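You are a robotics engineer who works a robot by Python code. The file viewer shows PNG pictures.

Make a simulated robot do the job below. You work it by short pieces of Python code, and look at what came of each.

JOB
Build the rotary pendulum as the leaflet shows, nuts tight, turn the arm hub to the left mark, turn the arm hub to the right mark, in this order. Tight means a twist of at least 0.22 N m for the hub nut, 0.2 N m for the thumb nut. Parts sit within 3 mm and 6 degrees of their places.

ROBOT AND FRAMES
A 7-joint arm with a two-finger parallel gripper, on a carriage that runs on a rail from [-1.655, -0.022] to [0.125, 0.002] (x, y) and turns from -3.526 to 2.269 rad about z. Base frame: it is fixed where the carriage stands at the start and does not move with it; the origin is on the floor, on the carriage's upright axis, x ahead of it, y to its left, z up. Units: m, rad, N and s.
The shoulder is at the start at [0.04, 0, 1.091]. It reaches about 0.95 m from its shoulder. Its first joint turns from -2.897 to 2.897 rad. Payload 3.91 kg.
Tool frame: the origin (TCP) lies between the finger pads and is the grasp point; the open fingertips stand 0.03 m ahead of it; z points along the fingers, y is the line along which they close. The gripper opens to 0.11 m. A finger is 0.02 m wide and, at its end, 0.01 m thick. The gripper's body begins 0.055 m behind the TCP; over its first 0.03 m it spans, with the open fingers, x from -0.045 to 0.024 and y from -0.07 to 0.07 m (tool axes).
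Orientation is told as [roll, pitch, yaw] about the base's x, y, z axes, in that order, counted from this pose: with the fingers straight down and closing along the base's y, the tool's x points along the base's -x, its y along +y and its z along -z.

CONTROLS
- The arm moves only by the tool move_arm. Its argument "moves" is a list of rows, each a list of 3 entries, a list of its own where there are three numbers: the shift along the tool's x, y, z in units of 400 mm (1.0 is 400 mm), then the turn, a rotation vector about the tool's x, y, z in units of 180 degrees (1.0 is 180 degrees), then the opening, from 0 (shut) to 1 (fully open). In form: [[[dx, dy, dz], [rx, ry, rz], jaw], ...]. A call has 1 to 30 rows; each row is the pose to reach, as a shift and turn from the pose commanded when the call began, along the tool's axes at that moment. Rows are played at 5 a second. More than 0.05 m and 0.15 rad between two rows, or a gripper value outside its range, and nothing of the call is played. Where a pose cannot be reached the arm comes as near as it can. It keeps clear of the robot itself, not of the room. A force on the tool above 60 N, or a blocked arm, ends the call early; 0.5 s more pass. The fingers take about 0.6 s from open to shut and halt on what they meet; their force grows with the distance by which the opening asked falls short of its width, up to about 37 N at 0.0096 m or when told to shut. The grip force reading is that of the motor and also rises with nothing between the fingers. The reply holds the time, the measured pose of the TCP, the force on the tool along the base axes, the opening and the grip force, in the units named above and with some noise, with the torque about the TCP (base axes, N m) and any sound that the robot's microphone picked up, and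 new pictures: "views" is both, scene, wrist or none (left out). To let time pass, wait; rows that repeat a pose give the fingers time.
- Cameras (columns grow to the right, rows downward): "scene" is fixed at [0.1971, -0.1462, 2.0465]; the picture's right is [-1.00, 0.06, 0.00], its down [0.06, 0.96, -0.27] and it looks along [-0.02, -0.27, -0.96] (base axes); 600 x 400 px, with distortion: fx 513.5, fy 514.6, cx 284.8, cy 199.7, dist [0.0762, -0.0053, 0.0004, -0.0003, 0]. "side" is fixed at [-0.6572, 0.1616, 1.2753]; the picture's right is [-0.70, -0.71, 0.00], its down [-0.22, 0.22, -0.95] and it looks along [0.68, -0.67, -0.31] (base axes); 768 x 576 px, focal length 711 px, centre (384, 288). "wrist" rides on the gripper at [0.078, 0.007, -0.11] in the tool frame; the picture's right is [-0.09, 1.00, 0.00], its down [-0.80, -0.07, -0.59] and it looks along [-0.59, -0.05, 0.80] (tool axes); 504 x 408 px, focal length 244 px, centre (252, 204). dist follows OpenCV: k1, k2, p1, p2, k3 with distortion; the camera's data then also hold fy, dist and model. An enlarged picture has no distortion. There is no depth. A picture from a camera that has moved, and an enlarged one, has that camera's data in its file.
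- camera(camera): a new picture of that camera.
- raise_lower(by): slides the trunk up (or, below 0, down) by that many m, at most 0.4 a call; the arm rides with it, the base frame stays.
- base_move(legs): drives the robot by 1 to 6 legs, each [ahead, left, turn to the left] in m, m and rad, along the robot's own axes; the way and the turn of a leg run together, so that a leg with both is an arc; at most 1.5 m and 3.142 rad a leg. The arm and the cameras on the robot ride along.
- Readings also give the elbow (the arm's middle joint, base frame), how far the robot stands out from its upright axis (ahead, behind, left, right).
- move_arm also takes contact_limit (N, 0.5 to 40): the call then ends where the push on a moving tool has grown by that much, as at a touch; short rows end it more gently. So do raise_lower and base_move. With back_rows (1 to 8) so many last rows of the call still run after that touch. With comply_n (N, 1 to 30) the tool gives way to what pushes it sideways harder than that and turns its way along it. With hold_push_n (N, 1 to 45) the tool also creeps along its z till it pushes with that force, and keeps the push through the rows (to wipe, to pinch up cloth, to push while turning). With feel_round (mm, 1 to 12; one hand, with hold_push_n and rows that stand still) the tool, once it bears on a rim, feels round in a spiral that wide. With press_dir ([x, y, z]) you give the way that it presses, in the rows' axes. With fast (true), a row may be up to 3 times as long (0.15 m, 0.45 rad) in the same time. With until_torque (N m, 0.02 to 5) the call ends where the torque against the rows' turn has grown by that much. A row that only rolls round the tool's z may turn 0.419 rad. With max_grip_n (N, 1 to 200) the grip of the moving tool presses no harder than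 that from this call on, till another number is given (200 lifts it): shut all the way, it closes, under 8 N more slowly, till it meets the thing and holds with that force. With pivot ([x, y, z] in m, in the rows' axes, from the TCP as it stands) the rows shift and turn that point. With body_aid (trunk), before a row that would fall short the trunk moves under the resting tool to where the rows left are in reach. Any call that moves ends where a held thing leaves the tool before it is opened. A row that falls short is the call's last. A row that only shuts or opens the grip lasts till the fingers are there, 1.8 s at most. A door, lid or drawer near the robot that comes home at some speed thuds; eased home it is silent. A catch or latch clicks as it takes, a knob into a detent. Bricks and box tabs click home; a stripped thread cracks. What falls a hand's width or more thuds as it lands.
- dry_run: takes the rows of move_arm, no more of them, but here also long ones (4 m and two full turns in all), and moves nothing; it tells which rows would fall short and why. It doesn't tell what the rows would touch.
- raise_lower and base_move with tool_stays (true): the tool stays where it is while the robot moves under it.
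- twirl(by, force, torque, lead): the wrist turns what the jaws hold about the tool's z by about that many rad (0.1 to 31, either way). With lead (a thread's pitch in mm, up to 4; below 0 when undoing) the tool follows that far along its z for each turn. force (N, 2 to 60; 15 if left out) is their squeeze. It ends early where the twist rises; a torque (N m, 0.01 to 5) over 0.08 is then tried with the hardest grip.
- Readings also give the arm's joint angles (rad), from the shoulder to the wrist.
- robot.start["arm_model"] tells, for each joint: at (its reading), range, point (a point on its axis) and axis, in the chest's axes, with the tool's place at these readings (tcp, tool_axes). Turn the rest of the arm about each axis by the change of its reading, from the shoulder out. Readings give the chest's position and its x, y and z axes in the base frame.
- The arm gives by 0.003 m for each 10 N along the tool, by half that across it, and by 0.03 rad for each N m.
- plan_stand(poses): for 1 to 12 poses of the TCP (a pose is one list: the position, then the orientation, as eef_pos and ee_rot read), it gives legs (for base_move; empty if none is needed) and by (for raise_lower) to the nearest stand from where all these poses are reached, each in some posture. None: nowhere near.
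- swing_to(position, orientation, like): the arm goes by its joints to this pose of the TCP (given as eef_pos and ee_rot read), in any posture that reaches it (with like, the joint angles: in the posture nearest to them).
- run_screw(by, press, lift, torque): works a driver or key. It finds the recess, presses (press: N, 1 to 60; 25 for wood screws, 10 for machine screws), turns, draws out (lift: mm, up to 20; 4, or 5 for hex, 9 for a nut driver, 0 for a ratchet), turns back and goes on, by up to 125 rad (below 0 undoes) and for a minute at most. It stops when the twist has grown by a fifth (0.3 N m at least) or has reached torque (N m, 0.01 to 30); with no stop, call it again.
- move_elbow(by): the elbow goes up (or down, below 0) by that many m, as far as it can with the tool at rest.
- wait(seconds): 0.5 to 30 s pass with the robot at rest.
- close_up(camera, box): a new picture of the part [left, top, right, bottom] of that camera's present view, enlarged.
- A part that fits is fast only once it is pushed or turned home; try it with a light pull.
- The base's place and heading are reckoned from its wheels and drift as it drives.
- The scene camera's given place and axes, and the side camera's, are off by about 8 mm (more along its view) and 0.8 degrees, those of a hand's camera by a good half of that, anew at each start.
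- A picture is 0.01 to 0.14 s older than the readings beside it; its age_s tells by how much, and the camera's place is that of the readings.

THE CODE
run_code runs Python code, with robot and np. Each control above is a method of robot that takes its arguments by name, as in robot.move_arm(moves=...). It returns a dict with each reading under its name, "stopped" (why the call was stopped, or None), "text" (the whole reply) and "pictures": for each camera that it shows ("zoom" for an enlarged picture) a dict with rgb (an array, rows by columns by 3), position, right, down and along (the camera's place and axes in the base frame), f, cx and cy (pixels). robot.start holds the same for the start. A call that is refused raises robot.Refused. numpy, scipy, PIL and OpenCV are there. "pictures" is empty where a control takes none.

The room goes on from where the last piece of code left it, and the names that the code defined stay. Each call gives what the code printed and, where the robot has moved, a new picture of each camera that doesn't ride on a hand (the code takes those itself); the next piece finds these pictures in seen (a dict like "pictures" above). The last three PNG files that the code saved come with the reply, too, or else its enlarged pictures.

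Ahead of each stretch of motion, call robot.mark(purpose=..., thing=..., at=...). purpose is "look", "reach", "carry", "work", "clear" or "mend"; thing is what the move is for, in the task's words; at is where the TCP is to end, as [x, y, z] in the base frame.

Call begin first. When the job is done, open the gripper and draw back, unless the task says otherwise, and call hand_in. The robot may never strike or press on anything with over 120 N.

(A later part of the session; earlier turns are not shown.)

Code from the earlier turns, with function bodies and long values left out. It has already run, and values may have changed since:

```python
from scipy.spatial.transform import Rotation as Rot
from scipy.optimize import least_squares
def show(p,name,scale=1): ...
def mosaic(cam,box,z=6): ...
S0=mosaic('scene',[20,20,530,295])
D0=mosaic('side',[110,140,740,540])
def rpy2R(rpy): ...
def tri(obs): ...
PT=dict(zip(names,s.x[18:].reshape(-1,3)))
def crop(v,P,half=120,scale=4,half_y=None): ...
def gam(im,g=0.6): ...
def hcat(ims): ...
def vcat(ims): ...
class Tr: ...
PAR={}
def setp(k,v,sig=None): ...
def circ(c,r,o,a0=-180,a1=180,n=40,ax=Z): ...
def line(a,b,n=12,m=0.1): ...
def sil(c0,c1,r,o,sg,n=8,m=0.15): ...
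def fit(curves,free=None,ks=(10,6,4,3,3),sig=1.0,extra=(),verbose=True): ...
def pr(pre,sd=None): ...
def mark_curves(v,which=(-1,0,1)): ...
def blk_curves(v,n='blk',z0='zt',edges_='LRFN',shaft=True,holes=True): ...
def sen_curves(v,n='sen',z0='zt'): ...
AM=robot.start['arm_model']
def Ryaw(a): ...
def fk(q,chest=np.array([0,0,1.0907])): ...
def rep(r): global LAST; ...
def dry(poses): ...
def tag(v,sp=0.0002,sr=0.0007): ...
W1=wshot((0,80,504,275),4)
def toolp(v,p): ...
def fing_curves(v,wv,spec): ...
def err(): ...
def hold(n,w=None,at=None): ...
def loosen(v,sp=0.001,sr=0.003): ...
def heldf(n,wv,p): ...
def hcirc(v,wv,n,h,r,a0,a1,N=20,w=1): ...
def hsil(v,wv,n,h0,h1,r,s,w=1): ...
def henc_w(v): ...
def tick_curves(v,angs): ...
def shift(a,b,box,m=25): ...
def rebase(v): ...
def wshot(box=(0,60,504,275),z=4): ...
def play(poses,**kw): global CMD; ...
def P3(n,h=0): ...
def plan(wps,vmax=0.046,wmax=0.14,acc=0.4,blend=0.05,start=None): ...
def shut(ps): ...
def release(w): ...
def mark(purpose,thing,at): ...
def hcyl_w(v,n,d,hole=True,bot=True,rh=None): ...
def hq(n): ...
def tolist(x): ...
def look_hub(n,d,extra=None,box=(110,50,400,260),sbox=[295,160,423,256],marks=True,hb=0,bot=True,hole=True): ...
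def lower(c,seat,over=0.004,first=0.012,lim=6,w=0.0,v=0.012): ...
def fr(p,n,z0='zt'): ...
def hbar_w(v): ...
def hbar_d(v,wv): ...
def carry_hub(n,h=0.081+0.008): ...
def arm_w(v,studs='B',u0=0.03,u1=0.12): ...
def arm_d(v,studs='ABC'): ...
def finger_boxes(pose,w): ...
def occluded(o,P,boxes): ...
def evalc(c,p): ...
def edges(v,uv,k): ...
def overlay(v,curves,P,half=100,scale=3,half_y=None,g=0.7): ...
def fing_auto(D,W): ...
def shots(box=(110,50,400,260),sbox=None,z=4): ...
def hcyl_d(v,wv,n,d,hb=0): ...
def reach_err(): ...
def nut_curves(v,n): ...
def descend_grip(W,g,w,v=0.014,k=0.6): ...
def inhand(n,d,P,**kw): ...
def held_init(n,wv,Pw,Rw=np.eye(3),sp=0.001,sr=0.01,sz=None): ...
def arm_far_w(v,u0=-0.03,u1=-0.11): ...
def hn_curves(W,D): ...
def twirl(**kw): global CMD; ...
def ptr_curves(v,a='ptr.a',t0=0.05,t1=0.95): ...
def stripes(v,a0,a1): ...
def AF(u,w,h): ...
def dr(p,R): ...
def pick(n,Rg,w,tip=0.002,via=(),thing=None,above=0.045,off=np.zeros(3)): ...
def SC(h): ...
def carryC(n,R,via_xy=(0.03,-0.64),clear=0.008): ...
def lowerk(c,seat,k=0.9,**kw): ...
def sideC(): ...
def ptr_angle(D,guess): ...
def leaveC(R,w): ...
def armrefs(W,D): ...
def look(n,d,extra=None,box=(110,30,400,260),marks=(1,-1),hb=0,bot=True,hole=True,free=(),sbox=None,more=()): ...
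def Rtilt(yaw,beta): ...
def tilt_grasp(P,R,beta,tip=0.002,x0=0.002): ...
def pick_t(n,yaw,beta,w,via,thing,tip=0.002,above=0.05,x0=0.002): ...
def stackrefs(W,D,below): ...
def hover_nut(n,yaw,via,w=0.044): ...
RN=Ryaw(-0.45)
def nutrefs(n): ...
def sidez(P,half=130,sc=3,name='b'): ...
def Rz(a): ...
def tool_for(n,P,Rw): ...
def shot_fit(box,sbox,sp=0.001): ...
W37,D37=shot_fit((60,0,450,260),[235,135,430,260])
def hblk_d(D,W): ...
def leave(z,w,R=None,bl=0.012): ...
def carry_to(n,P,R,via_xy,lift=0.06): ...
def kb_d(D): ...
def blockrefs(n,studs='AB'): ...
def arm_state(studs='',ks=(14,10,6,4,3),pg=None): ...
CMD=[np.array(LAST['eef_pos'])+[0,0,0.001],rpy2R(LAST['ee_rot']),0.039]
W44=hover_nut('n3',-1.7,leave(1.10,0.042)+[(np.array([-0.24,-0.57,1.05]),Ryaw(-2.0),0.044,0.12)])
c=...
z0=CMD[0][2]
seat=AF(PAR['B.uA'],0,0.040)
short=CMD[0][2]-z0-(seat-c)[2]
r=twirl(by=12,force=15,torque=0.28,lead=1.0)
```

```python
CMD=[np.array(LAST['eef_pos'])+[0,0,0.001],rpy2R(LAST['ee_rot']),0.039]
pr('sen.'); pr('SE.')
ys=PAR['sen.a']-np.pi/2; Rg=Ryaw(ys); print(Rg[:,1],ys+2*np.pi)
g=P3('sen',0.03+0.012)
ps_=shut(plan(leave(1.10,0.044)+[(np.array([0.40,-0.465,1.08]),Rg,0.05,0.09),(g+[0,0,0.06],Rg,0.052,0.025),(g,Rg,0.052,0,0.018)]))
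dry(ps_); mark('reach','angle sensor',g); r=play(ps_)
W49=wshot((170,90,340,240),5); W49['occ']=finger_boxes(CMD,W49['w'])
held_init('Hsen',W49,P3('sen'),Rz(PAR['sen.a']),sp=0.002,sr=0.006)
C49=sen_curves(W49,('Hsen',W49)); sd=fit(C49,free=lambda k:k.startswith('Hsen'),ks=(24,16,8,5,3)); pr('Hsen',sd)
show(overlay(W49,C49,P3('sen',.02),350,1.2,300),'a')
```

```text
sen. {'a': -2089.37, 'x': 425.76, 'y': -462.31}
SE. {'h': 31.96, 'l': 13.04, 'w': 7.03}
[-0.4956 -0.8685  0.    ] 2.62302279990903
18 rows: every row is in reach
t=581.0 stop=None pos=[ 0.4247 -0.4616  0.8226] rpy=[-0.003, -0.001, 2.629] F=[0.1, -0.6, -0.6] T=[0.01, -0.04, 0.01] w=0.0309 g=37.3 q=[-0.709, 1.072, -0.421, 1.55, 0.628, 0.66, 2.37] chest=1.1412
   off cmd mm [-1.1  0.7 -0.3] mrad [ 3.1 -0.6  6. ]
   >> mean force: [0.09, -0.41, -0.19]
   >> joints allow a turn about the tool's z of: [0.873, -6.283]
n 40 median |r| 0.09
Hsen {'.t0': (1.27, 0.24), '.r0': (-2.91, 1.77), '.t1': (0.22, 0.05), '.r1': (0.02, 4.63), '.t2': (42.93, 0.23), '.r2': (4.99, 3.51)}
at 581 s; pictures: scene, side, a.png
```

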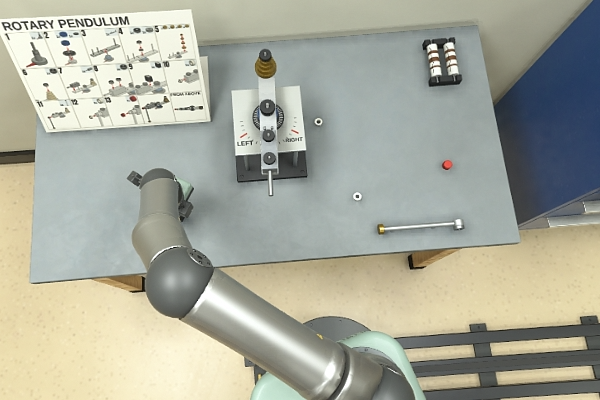

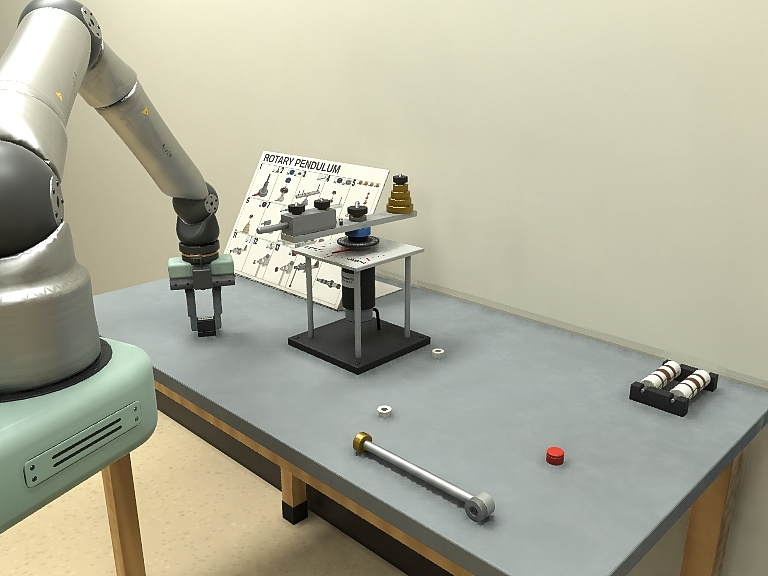

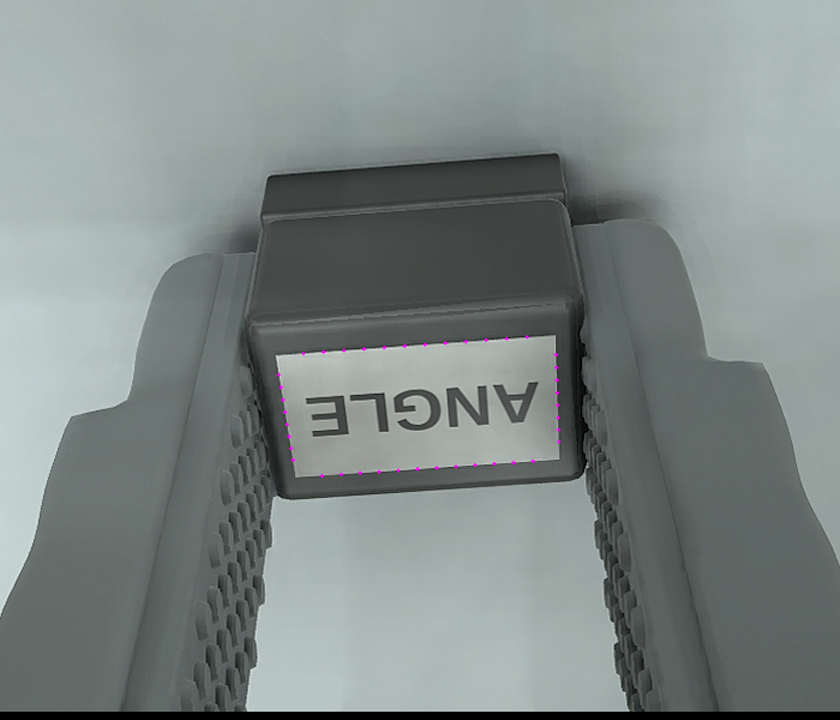

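```python
tgt,Rk=tool_for('Hsen',AF(PAR['B.uP'],0,0.017+0.008),Rz(PAR['arm.a']-np.pi/2))
ps_=plan([(CMD[0]+[0,0,0.16],Ryaw(3.1),0,0.08),(np.array([0.30,-0.55,1.135]),Ryaw(-1.9),0,0.07),(tgt+[0,0,0.065],Rk,0,0.02),(tgt,Rk,0,0,0.018)])
print(np.array([p[0]+p[1]@hq('Hsen') for p in ps_])[-10:])
dry(ps_); mark('carry','angle sensor',tgt-[0,0,0.015]); r=play(ps_)
W50,D50=shot_fit((60,0,450,260),[235,150,430,260])
for k,x in dict(hl=.016,hw=.0105).items(): setp('SE.'+k,x,.001)
def hsen_d(D,W):
    Ff=lambda p:fr(p,('Hsen',W)); l=lambda p:p['SE.hl']; w=lambda p:p['SE.hw']
    return [(D,lambda p,o:line(Ff(p)(-l(p),w(p),0),Ff(p)(-l(p),-w(p),0),14)),(D,lambda p,o:line(Ff(p)(-l(p),-w(p),0),Ff(p)(-l(p),-w(p),.009),8)),(D,lambda p,o:line(Ff(p)(-l(p),w(p),0),Ff(p)(-l(p)*0.3,w(p),0),8))]
C50=sen_curves(W50,('Hsen',W50))+hsen_d(D50,W50)+fing_auto(D50,W50)+arm_d(D50,'')+kb_d(D50)+blk_curves(W50,'kb','kb.z',edges_='LRN',holes=False,shaft=False)+mark_curves(W50,(1,-1))+[(D50,lambda p,o,s=s:sil(fr(p,'arm','arm.z')(p['B.uP'],p['B.wP'],.010),fr(p,'arm','arm.z')(p['B.uP'],p['B.wP'],.015),p['B.rP'],o,s)) for s in (1,-1)]
sd=fit(C50,free=lambda k:k.startswith((W50['id'],)),ks=(10,7)); sd=fit(C50,free=lambda k:k.startswith((W50['id'],'arm.a','kb.','Hsen','SE.hl','SE.hw')),ks=(6,4,3,3)); pr('Hsen',sd); pr(W50['id']); pr('arm.'); pr('SE.')
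c,R=heldf('Hsen',W50,PAR); print((c-AF(PAR['B.uP'],0,0.017))*1e3,R[:,2],np.arctan2(R[1,0],R[0,0])-PAR['arm.a']+np.pi/2)
show(hcat([overlay(W50,C50,c,520,0.85,470),overlay(D50,C50,c,160,2.5)]),'a')
```

```text
[[ 0.3283 -0.5295  1.0572]
 [ 0.3152 -0.5371  1.0682]
 [ 0.3021 -0.544   1.0767]
 [ 0.2619 -0.5617  1.089 ]
 [ 0.2212 -0.5757  1.0877]
 [ 0.2005 -0.5826  1.0825]
 [ 0.1948 -0.5846  1.0662]
 [ 0.1948 -0.5846  1.0483]
 [ 0.1948 -0.5846  1.0303]
 [ 0.1948 -0.5846  1.0212]]
21 rows: every row is in reach
t=585.6 stop=None pos=[ 0.1962 -0.5862  1.0642] rpy=[-0.005, 0.002, -1.592] F=[-0.4, -0.5, 0.1] T=[-0.02, 0.01, 0.02] w=0.0309 g=37.1 q=[-0.077, 0.611, -0.169, 1.541, 0.108, 1.002, 0.211] chest=1.1412
   off cmd mm [ 1.5 -0.4  0. ] mrad [2.1 2.  0.4]
   >> joints allow a turn about the tool's z of: [3.316, -4.014]
n 197 median |r| 0.27
n 399 median |r| 0.28
Hsen {'.t0': (1.42, 0.23), '.r0': (-2.49, 1.86), '.t1': (0.22, 0.05), '.r1': (0.74, 4.81), '.t2': (42.69, 0.2), '.r2': (3.91, 3.99)}
V41_ {'e0': 0.0, 'e1': 2.32, 'e2': 2.82, 'e3': 1.03, 'e4': -0.13, 'e5': 0.42}
arm. {'x': 193.68, 'y': -627.52, 'a': 1552.41, 'z': 996.22}
SE. {'h': 31.96, 'l': 13.04, 'w': 7.03, 'hl': 15.87, 'hw': 10.84}
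[ 1.2553 -0.0065  8.6887] [ 0.0027 -0.0007  1.    ] -0.004330943540287846
at 586 s; pictures: scene, side, a.png
```

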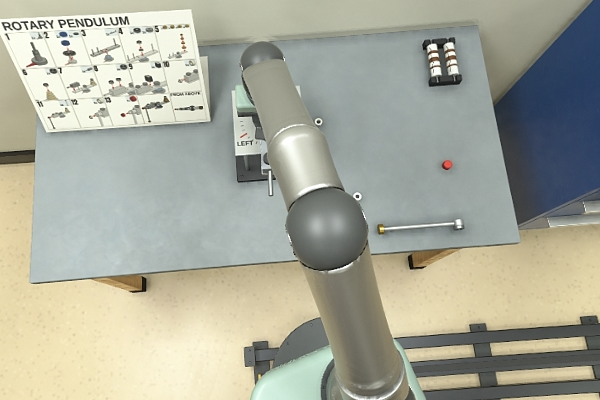

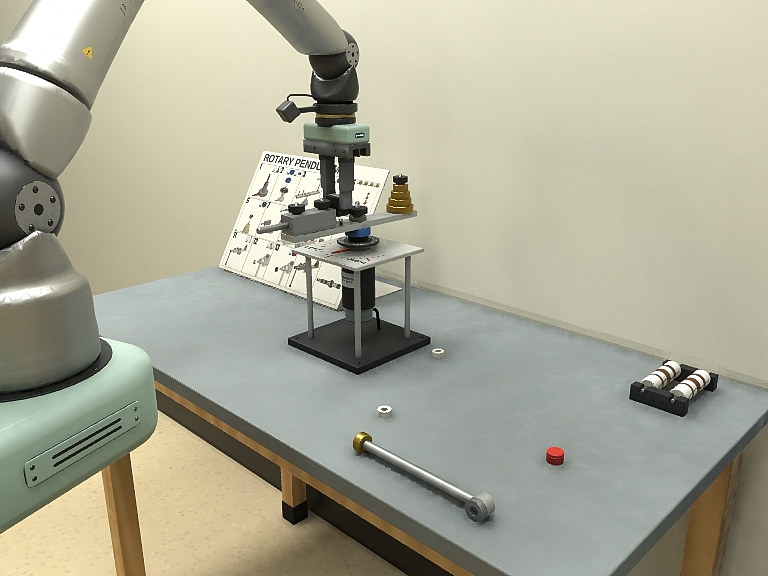

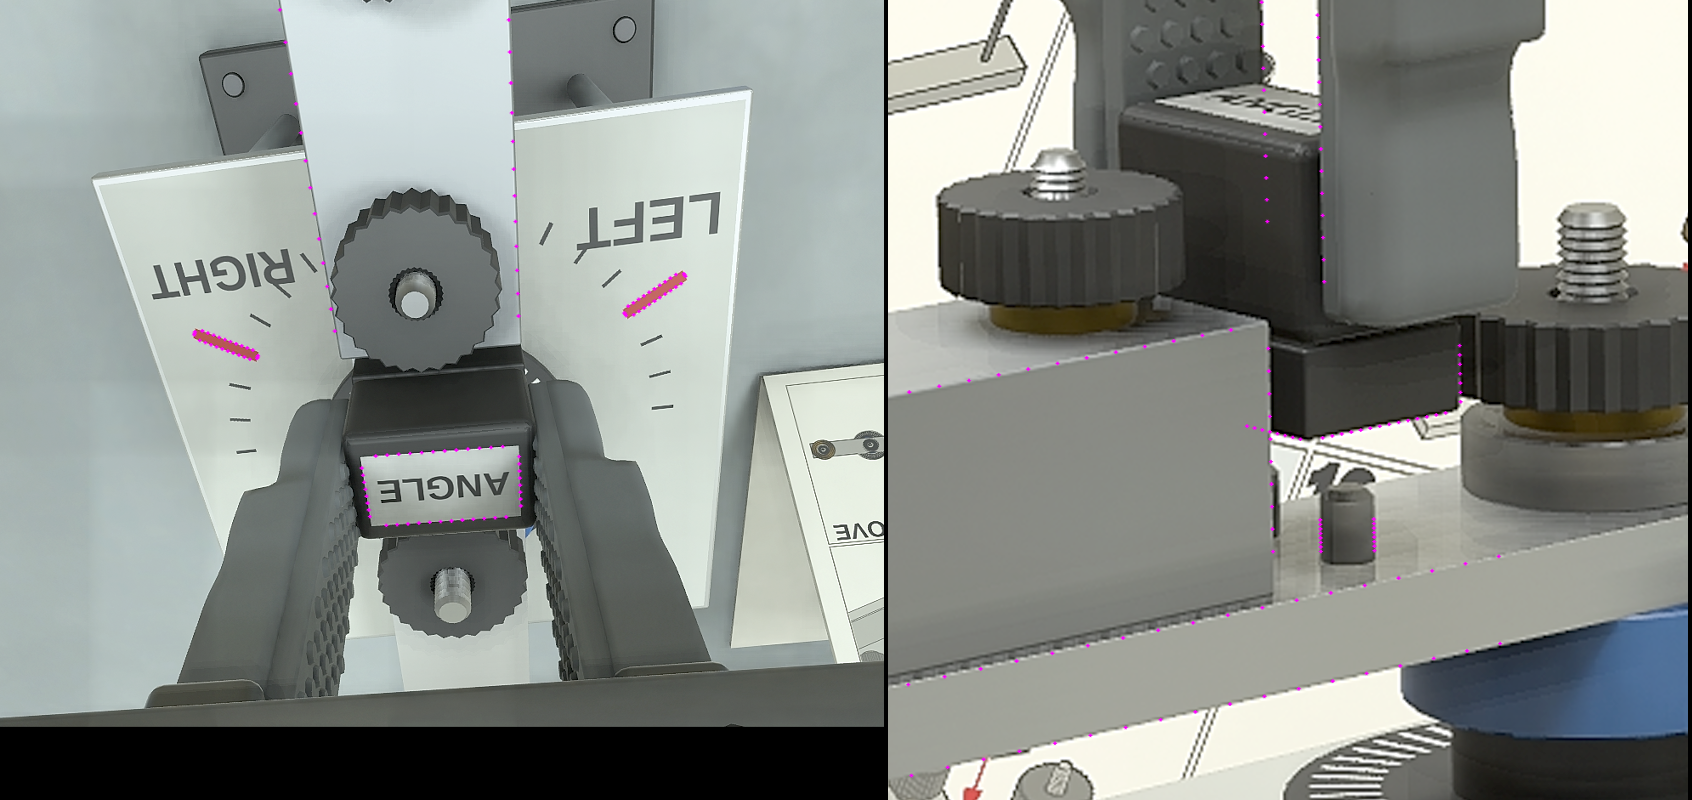

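```python
r=lowerk(c,AF(PAR['B.uP'],0,0.010),k=0.9,first=0.005,lim=12,v=0.003,over=0.005)
D51=sidez(AF(PAR['B.uP'],0,0.022))
```

```text
t=588.0 stop=stopped in row 8: the force on the tool changed by as much as was asked; the commanded pose now lies on the row's line, as far along as the tool got pos=[ 0.1951 -0.5862  1.0491] rpy=[-0.002, -0.002, -1.592] F=[-0.6, -1.0, 1.1] T=[0.03, -0.04, 0.01] w=0.0309 g=36.5 q=[-0.072, 0.627, -0.164, 1.56, 0.113, 0.962, 0.204] chest=1.141
   off cmd mm [ 1.5 -0.4  0.1] mrad [-2.  -0.9  0.4]
   >> joints allow a turn about the tool's z of: [3.316, -4.014]
   >> heard: snap
   >> stopped in row 8: the force on the tool changed by as much as was asked; the commanded pose now lies on the row's line, as far along as the tool got
short of seat by mm 0.58
at 588 s; pictures: scene, side, b.png
```

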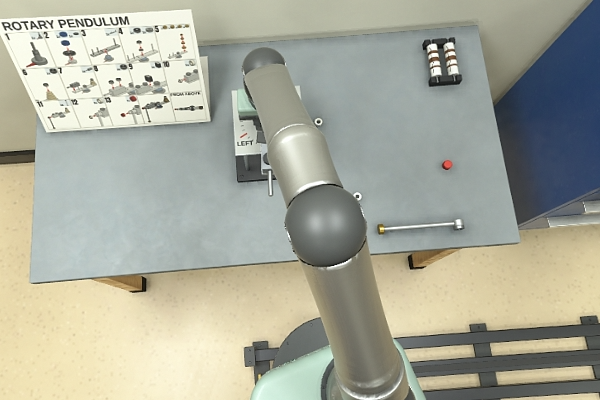

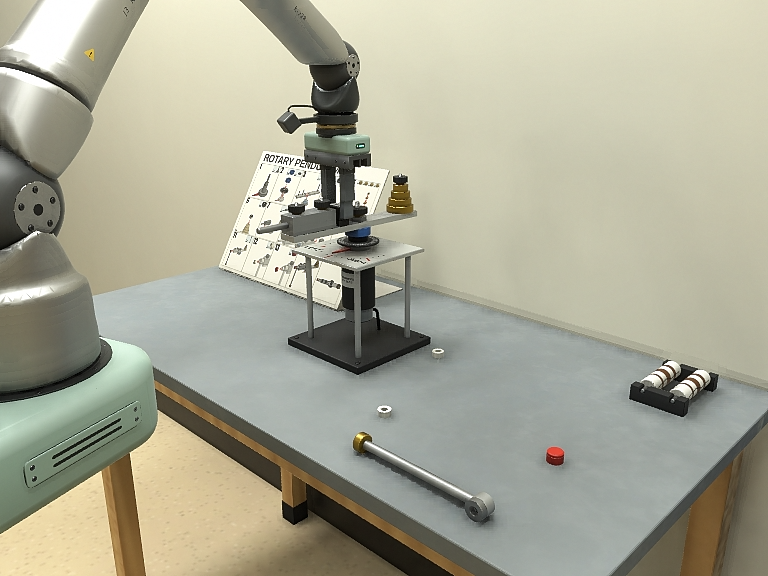

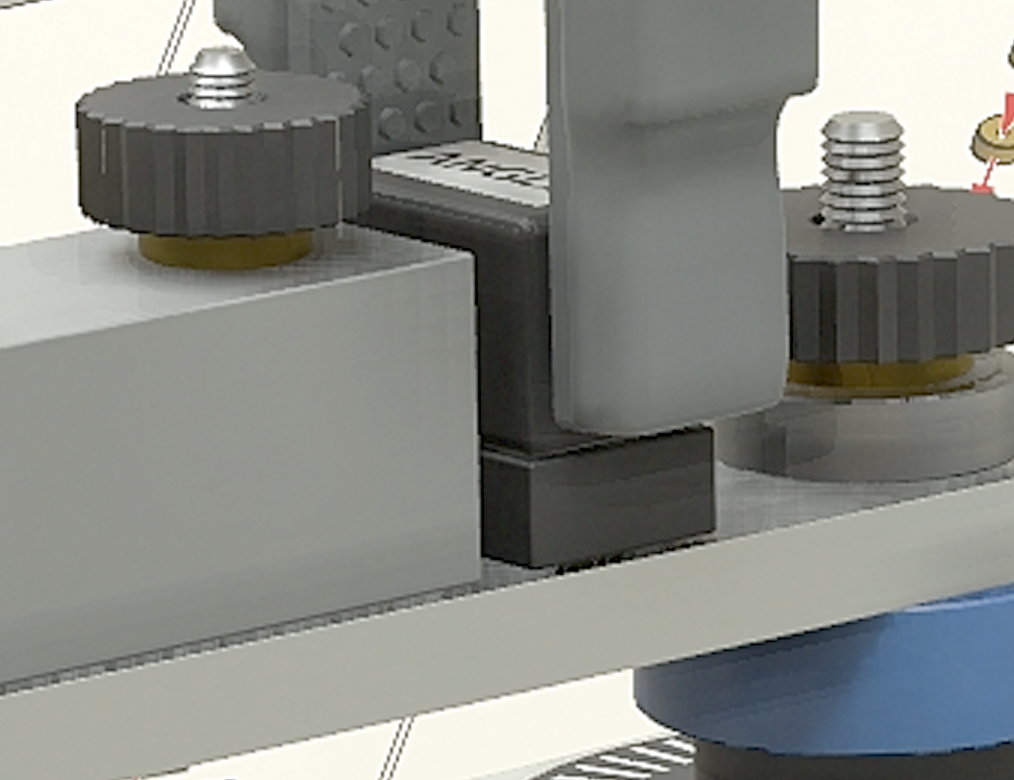

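```python
CH_R=np.array(LAST['chest axes']).T; CH_p=np.array(LAST['chest position']); print(CH_R,CH_p)
def fkw(q,cp,cR):
    p,R,pts=fk(q,np.zeros(3)); return cp+cR@p,cR@R,cp+pts@cR.T
print(fkw(LAST['joint angles'],CH_p,CH_R)[0],LAST['eef_pos'])
LIM=np.array(AM['range'])
def ik(p,R,q0,cp=None,cR=None):
    cp=CH_p if cp is None else cp; cR=CH_R if cR is None else cR; q0=np.array(q0)
    def f(q):
        a,B,_=fkw(q,cp,cR); return np.r_[(a-p)*10,Rot.from_matrix(B@R.T).as_rotvec()*3,0.02*(q-q0),0.02*q[2]]
    s=least_squares(f,np.clip(q0,LIM[:,0]+.01,LIM[:,1]-.01),bounds=(LIM[:,0],LIM[:,1])); return s.x,np.linalg.norm(s.fun[:3])/10
# shaft length
D52=mosaic('side',[235,180,363,276])
setp('K.ls',0.099); setp('K.rt',0.0037)
KF=lambda p:fr(p,'kb','kb.z')
def kax(p): F=KF(p); return F(1,0,0)-F(0,0,0)
def shaft_d(D,u0=0.053,tip=True,u1=None):
    cs=[(D,lambda p,o,s=s:sil(KF(p)(u0,0,p['K.zs']),KF(p)(u1 or p['K.ls']-.002,0,p['K.zs']),p['K.rs'],o,s,16,0.04)) for s in (1,-1)]
    if tip: cs+=[(D,lambda p,o:circ(KF(p)(p['K.ls'],0,p['K.zs']),p['K.rt'],o,130,230,10,kax(p)))]
    return cs
C52=kb_d(D52)+shaft_d(D52)+shaft_d(S0,tip=False)[:0]
sd=fit(C52,free=['K.ls','kb.z','kb.a'],ks=(8,6,4,3)); pr('K.',sd); pr('kb.')
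# pendulum on the bench: origin at the eye's centre, u along the rod to the bob, w along the eye's axis toward its dark ring
e_=tri([(S0,(1302*2,603*2)),(D0,(893/.4,877/.4))]); b_=tri([(S0,(1073*2,621*2)),(D0,(605/.4,727/.4))]); print(e_,b_)
setp('pe.x',e_[0]); setp('pe.y',e_[1]); setp('pe.z',e_[2]); setp('pe.a',np.arctan2(*(b_-e_)[1::-1])); setp('pe.t',0,.05); setp('pe.roll',0,.05)
for k,x in dict(re=.013,w0=-.007,w1=.015,rr=.005,L=np.linalg.norm(b_-e_),rb=.013,hb=.006,rh=.006).items(): setp('P.'+k,x)
def pfr(p,n):
    if isinstance(n,tuple): return heldf(n[0],n[1],p)
    return np.array([p['pe.x'],p['pe.y'],p['pe.z']]),Rot.from_euler('ZYX',[p['pe.a'],p['pe.t'],p['pe.roll']]).as_matrix()
def pend_curves(v,n='pe',rod=(0.02,0.17),bob=True,face=True,back=True):
    G=lambda p,u,w:pfr(p,n)[0]+pfr(p,n)[1]@[u,w,0]; A=lambda p,i:pfr(p,n)[1][:,i]; cs=[]
    for s in (1,-1):
        cs.append((v,lambda p,o,s=s:sil(G(p,rod[0],0),G(p,rod[1],0),p['P.rr'],o,s,30,0.0)))
        if bob: cs.append((v,lambda p,o,s=s:sil(G(p,p['P.L']-p['P.hb'],0),G(p,p['P.L']+p['P.hb'],0),p['P.rb'],o,s,6,0.2)))
        cs.append((v,lambda p,o,s=s:sil(G(p,0,p['P.w0']),G(p,0,p['P.w1']),p['P.re'],o,s,8,0.1),.6))
    if face:
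        cs.append((v,lambda p,o:circ(G(p,0,p['P.w1']),p['P.re'],o,-180,180,40,A(p,1))))
        cs.append((v,lambda p,o:circ(G(p,0,p['P.w1']),p['P.rh'],o,-180,180,24,A(p,1))))
    if back: cs.append((v,lambda p,o:circ(G(p,0,p['P.w0']),p['P.re'],o,-70,70,20,A(p,1))))
    return cs
CP=pend_curves(S0)+pend_curves(D0,rod=(0.03,0.17))
show(vcat([overlay(S0,CP,(e_+b_)/2,300,2.5,70),overlay(D0,CP,(e_+b_)/2,500,1.5,320)]),'a'); show(overlay(D52,C52,KF(PAR)(.06,0,.015),200,3,140),'b')
```

```text
[[ 0.306  0.952  0.   ]
 [-0.952  0.306  0.   ]
 [ 0.     0.     1.   ]] [0.0315 0.0003 1.141 ]
[ 0.1941 -0.5865  1.0474] [0.1951, -0.5862, 1.0491]
n 120 median |r| 0.2
K. {'l1': 44.82, 'l2': 39.6, 'hw': 15.77, 'h': 29.58, 'd': 24.99, 'rh': 3.54, 'zs': 14.79, 'rs': 4.91, 'ls': (98.63, 0.32), 'rt': 3.7}
kb. {'x': 196.06, 'y': -528.36, 'a': 1546.81, 'z': 1006.13}
[-0.2601 -0.3919  0.7939] [-0.0679 -0.3892  0.7934]
at 588 s; pictures: a.png, b.png
```

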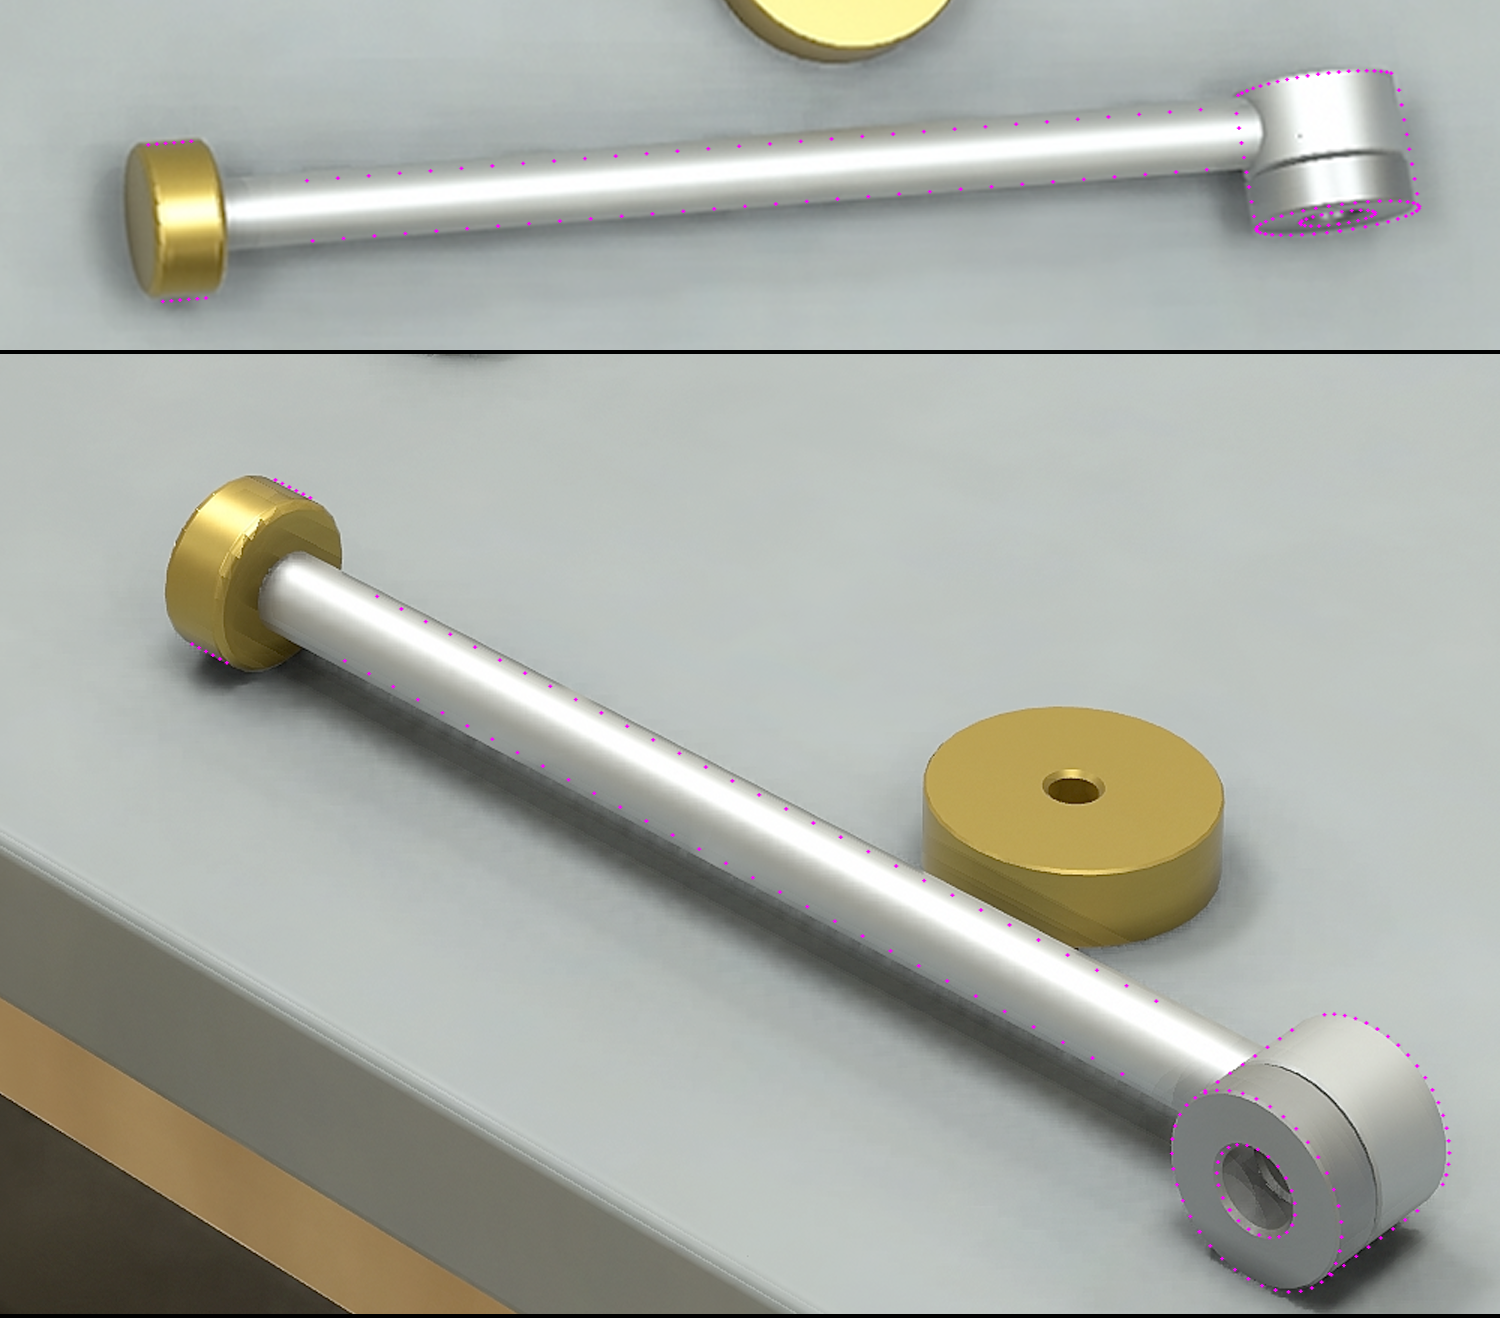

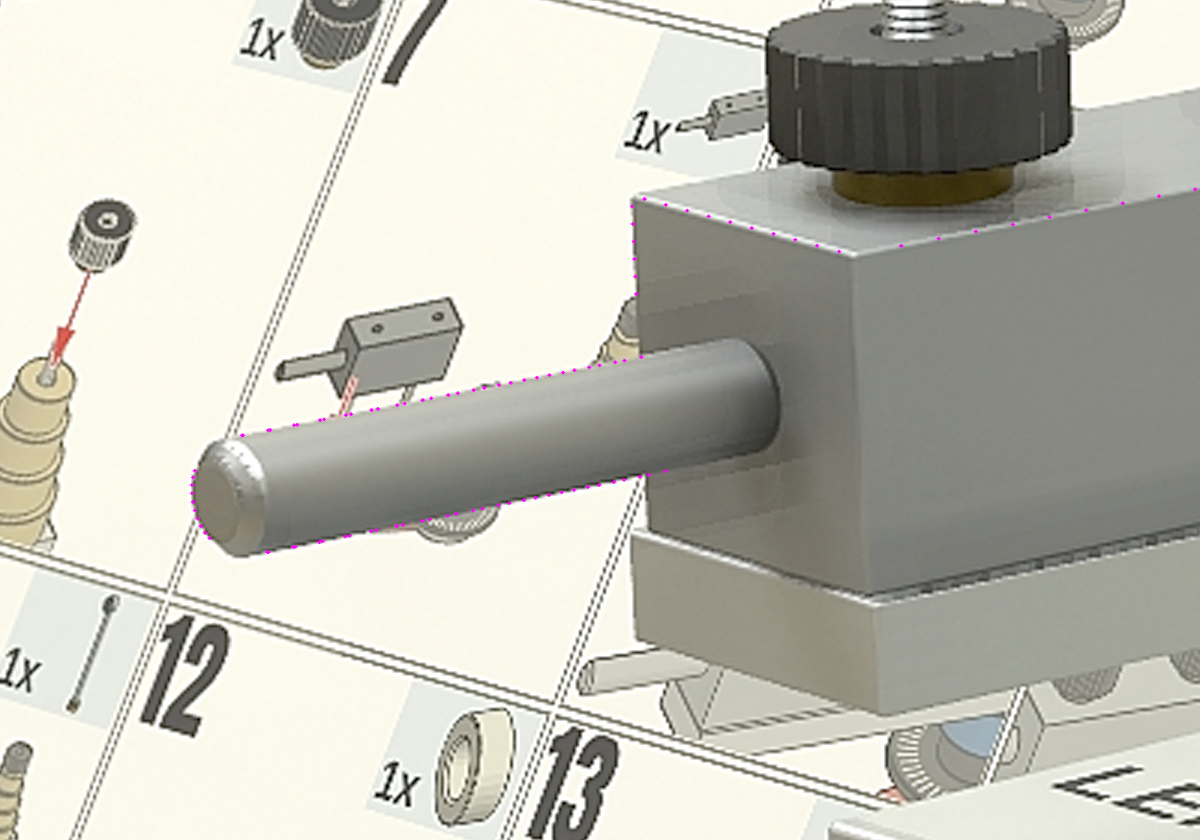

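```python
PAR['P.rr']=.0058
CP=pend_curves(S0,rod=(0.02,0.17))+pend_curves(D0,rod=(0.03,0.17))
sd=fit(CP,free=lambda k:k.startswith(('pe.','P.')) and k not in('P.L','P.hb'),ks=(6,5,4,3)); pr('pe.',sd); pr('P.',sd)
show(vcat([overlay(S0,CP,(e_+b_)/2,300,2.5,70),overlay(D0,CP,(e_+b_)/2,500,1.2,320)]),'a')
def SH(u): return KF(PAR)(u,0,PAR['K.zs'])
def Rins(b,a=None):
    return Rtilt((PAR['kb.a'] if a is None else a)-np.pi,-(np.pi/2-b))
q0=[0,0.2,0,2.2,0,0.3,0]
for zc in (1.141,1.05,0.95,0.88):
    for bd in (30,40,45,50):
        R=Rins(np.radians(bd)); out=[]
        for u in (0.115,0.05):
            q,e=ik(SH(u)-R@[0,0,0.022],R,q0,cp=np.array([CH_p[0],CH_p[1],zc])); out.append(f'{q.round(2)} e={e*1e3:.1f}')
        print(zc,bd,*out)
```

```text
n 328 median |r| 0.2
pe. {'x': (-259.45, 0.12), 'y': (-392.67, 0.23), 'z': (793.52, 0.16), 'a': (13.51, 1.79), 't': (2.86, 1.47), 'roll': (-6.13, 9.67)}
P. {'re': (12.91, 0.09), 'w0': (-6.58, 0.25), 'w1': (15.48, 0.25), 'rr': (5.99, 0.07), 'L': 192.2, 'rb': (12.9, 0.07), 'hb': 6.0, 'rh': (6.17, 0.12)}
1.141 30 [-0.55  0.37 -0.11  2.57  0.95 -0.86 -0.21] e=33.1 [-0.32  0.39 -0.06  2.54  0.68 -0.86 -0.13] e=0.0
1.141 40 [-0.43  0.24 -0.07  2.57  1.01 -0.62 -0.39] e=18.4 [-0.31  0.31 -0.1   2.48  0.78 -0.58 -0.29] e=0.0
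1.141 45 [-0.37  0.2  -0.05  2.57  1.06 -0.52 -0.48] e=9.3 [-0.33  0.28 -0.14  2.45  0.89 -0.44 -0.42] e=0.0
1.141 50 [-0.31  0.17 -0.02  2.56  1.14 -0.42 -0.6 ] e=0.1 [-0.35  0.27 -0.19  2.4   1.08 -0.31 -0.63] e=0.1
1.05 30 [-0.34  0.01  0.09  2.57  1.23 -0.7  -0.66] e=20.7 [-0.24  0.1   0.03  2.51  0.94 -0.65 -0.5 ] e=0.0
1.05 40 [-0.2  -0.07  0.15  2.57  1.4  -0.51 -0.89] e=0.7 [-0.18  0.05  0.04  2.42  1.29 -0.44 -0.88] e=0.1
1.05 45 [ 1.15 -0.44  1.29  2.52  0.25  0.06  0.35] e=0.1 [-0.15  0.05  0.05  2.37 -1.55  0.37  1.94] e=0.1
1.05 50 [-0.09 -0.09  0.19  2.47 -1.18  0.4   1.66] e=0.1 [-0.18  0.05 -0.    2.32 -1.18  0.35  1.56] e=0.1
0.95 30 [ 0.89 -0.63  0.97  2.51  0.23  0.06  0.36] e=0.1 [ 1.17 -0.49  1.17  2.38  0.28 -0.02  0.24] e=0.1
0.95 40 [ 0.75 -0.49  0.84  2.41 -0.13  0.28  0.64] e=0.1 [ 0.03 -0.14  0.23  2.28 -1.1   0.43  1.45] e=0.1
0.95 45 [ 0.33 -0.32  0.54  2.36 -0.56  0.44  1.01] e=0.1 [ 0.03 -0.12  0.22  2.22 -0.82  0.47  1.17] e=0.0
0.95 50 [ 0.14 -0.27  0.36  2.3  -0.52  0.55  0.94] e=0.0 [-0.   -0.1   0.16  2.17 -0.62  0.53  0.96] e=0.0
0.88 30 [ 0.72 -0.62  0.76  2.37 -0.04  0.26  0.53] e=0.0 [ 0.97 -0.48  0.94  2.25 -0.04  0.19  0.48] e=0.1
0.88 40 [ 0.37 -0.43  0.53  2.26 -0.4   0.52  0.81] e=0.0 [ 0.14 -0.22  0.31  2.14 -0.7   0.52  1.01] e=0.0
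0.88 45 [ 0.2  -0.37  0.4   2.2  -0.42  0.63  0.81] e=0.0 [ 0.07 -0.19  0.23  2.08 -0.56  0.61  0.87] e=0.0
0.88 50 [ 0.11 -0.32  0.31  2.14 -0.37  0.73  0.75] e=0.0 [ 0.02 -0.16  0.17  2.02 -0.45  0.7   0.76] e=0.0
at 588 s; pictures: a.png
```

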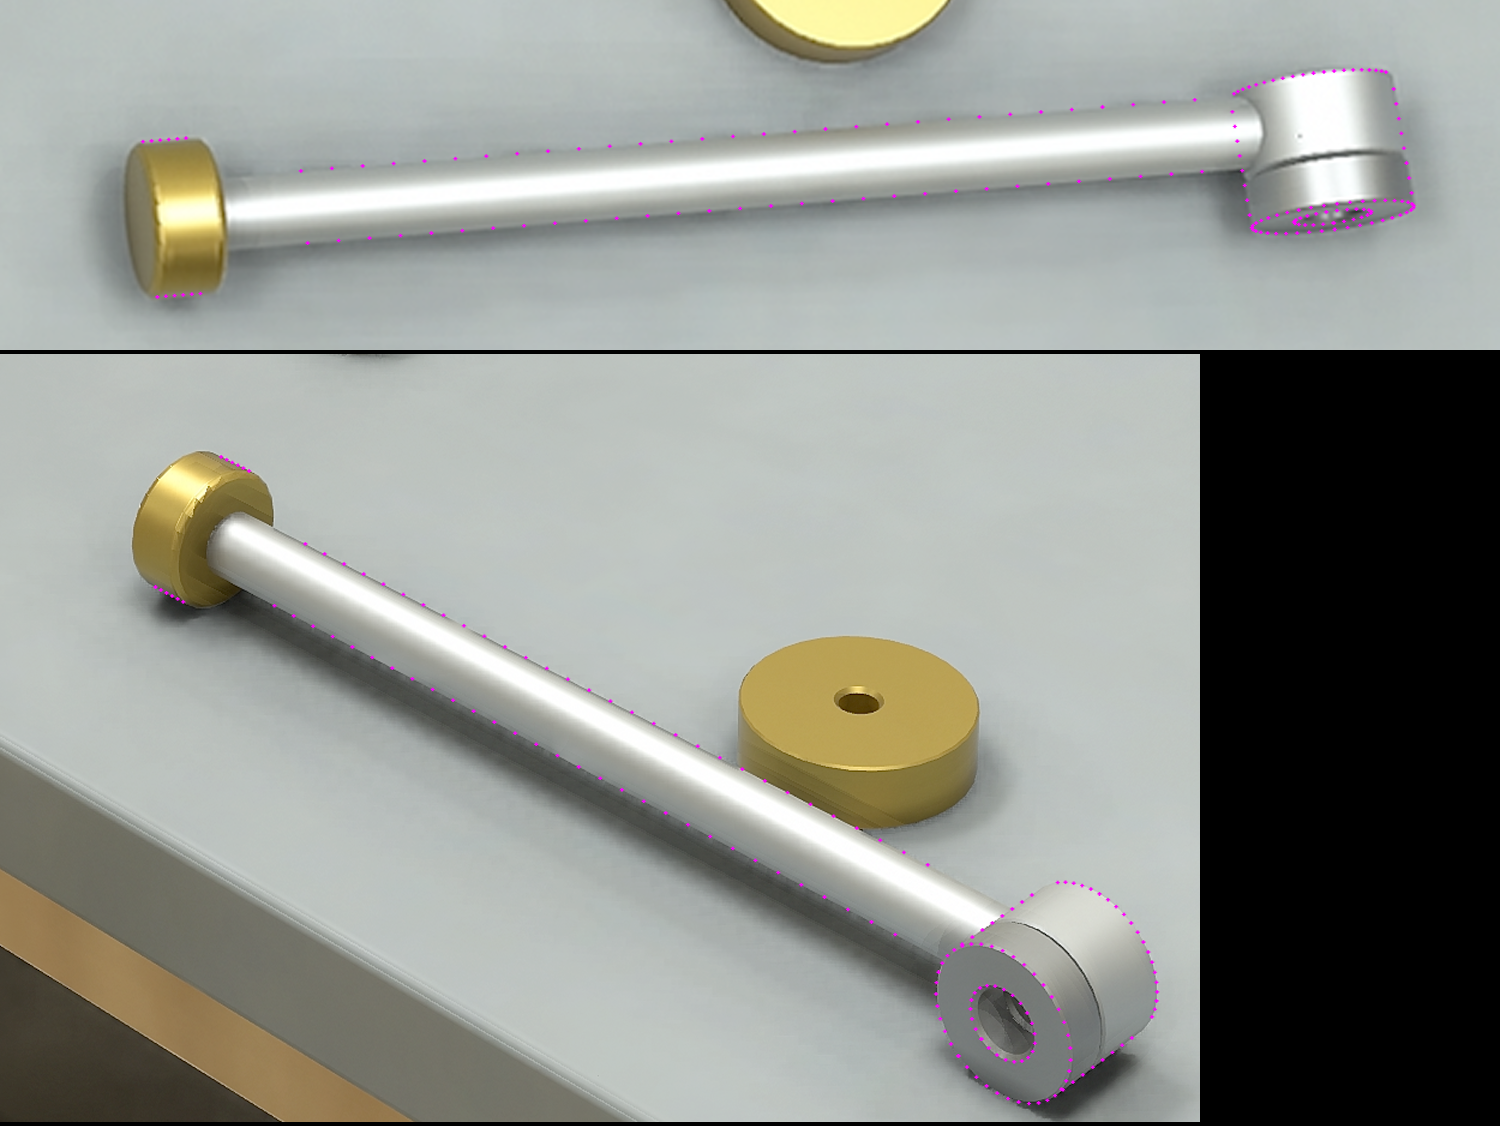

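```python
for p in ['wh','cap','P.','pe.','K.','kb.','arm.','st.','B.','mk.']: pr(p)
```

```text
wh {'1.x': 61.46, '1.y': -687.46, '.r': 9.9, '.rh': 5.29, '.h': 9.49, '2.x': -19.53, '2.y': -477.87}
cap {'.x': -257.23, '.y': -546.33, '.r': 10.89, '.rh': 0.0, '.h': 13.5}
P. {'re': 12.91, 'w0': -6.58, 'w1': 15.48, 'rr': 5.99, 'L': 192.2, 'rb': 12.9, 'hb': 6.0, 'rh': 6.17}
pe. {'x': -259.45, 'y': -392.67, 'z': 793.52, 'a': 13.51, 't': 2.86, 'roll': -6.13}
K. {'l1': 44.82, 'l2': 39.6, 'hw': 15.77, 'h': 29.58, 'd': 24.99, 'rh': 3.54, 'zs': 14.79, 'rs': 4.91, 'ls': 98.63, 'rt': 3.7}
kb. {'x': 196.06, 'y': -528.36, 'a': 1546.81, 'z': 1006.13}
arm. {'x': 193.68, 'y': -627.52, 'a': 1552.41, 'z': 996.22}
st. {'x': 193.49, 'y': -627.5, 'a': 1585.59, 'z': 956.69, 'hp': 79.5}
B. {'l1': 144.56, 'l2': 124.7, 'hw': 17.95, 't': 9.7, 'hu': 8.54, 'hv': 5.87, 'uA': 124.8, 'uB': 74.94, 'uC': -99.85, 'hA': 57.44, 'hC': 75.4, 'rs': 2.92, 'rt': 2.74, 'uP': 42.97, 'wP': 7.99, 'hP': 16.7, 'rP': 2.89}
mk. {'r0': 58.34, 'r1': 75.99, 'w': 1.49, 'a': 1046.97}
at 588 s; pictures: none, as the robot has not moved
```

```python
r=robot.camera(camera='side'); show(r['pictures']['side'],'a',1.5)
r=robot.camera(camera='scene'); show(r['pictures']['scene'],'b',2)
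r=robot.camera(camera='wrist'); show(r['pictures']['wrist'],'c',1.6)
```

```text
at 588 s; pictures: a.png, b.png, c.png
```

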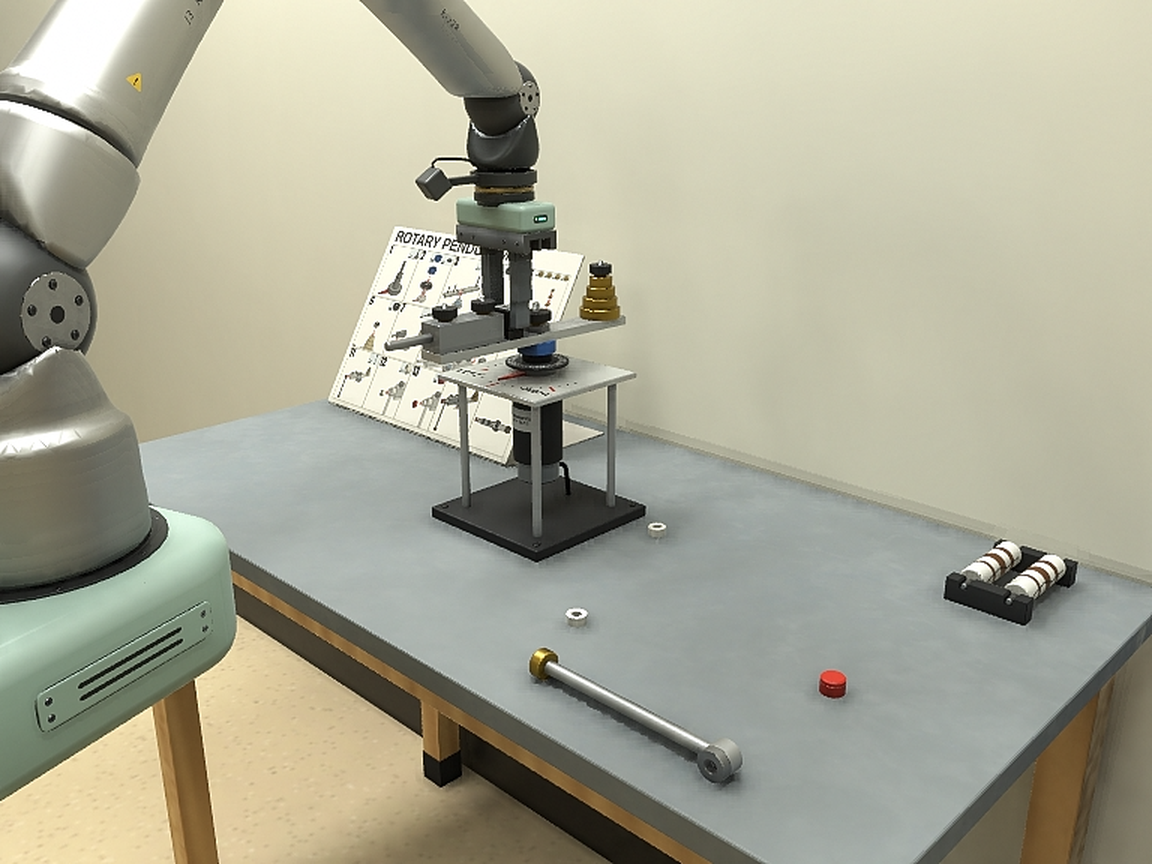

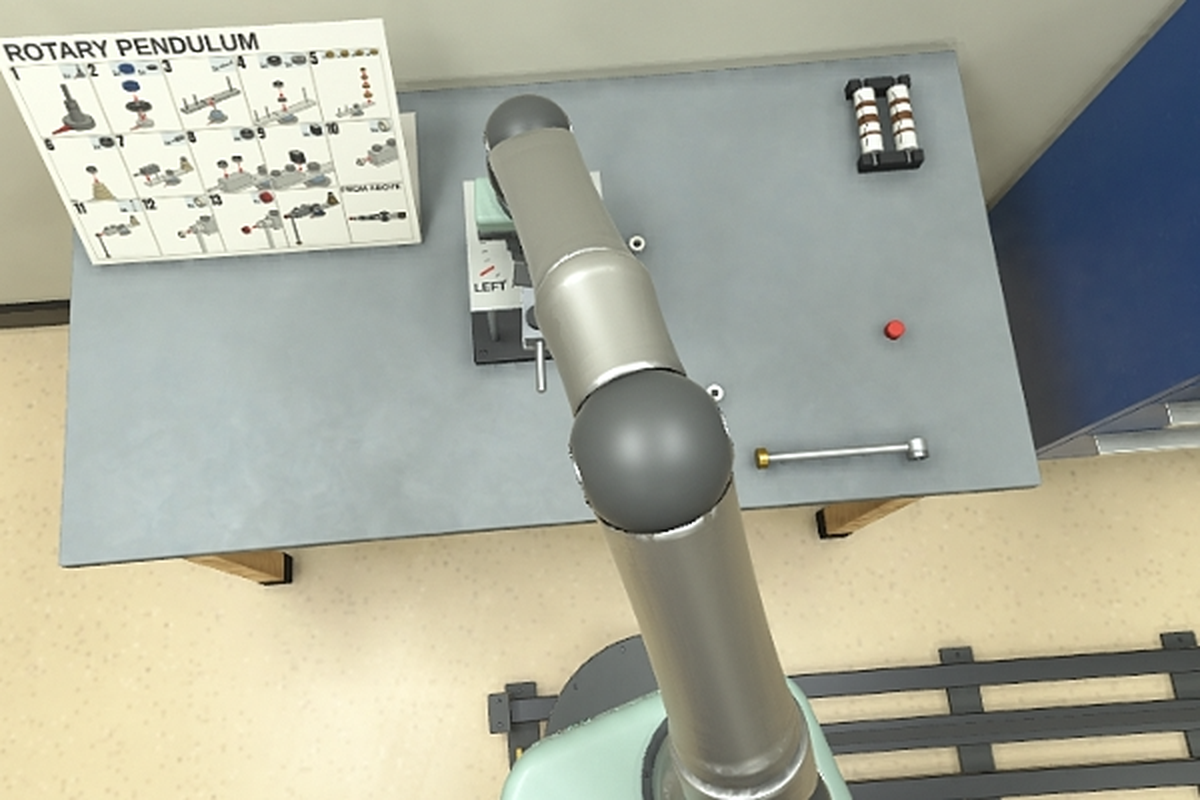

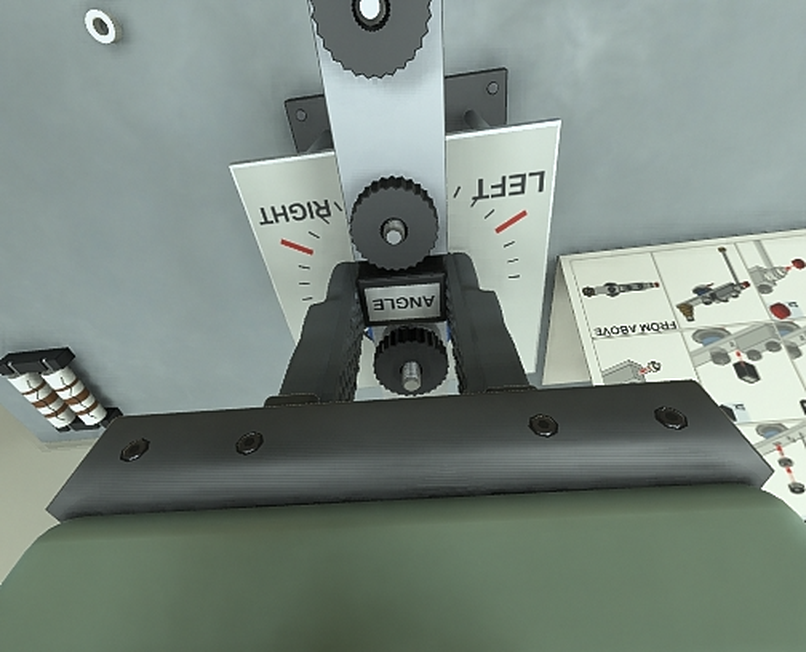

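```python
L=mosaic('scene',[20,55,220,135]); show(L,'a',1.3)
Lw=mosaic('wrist',[340,140,504,290],6); show(np.rot90(Lw['rgb'],2).copy(),'b',1.2)
```

```text
at 588 s; pictures: a.png, b.png
```

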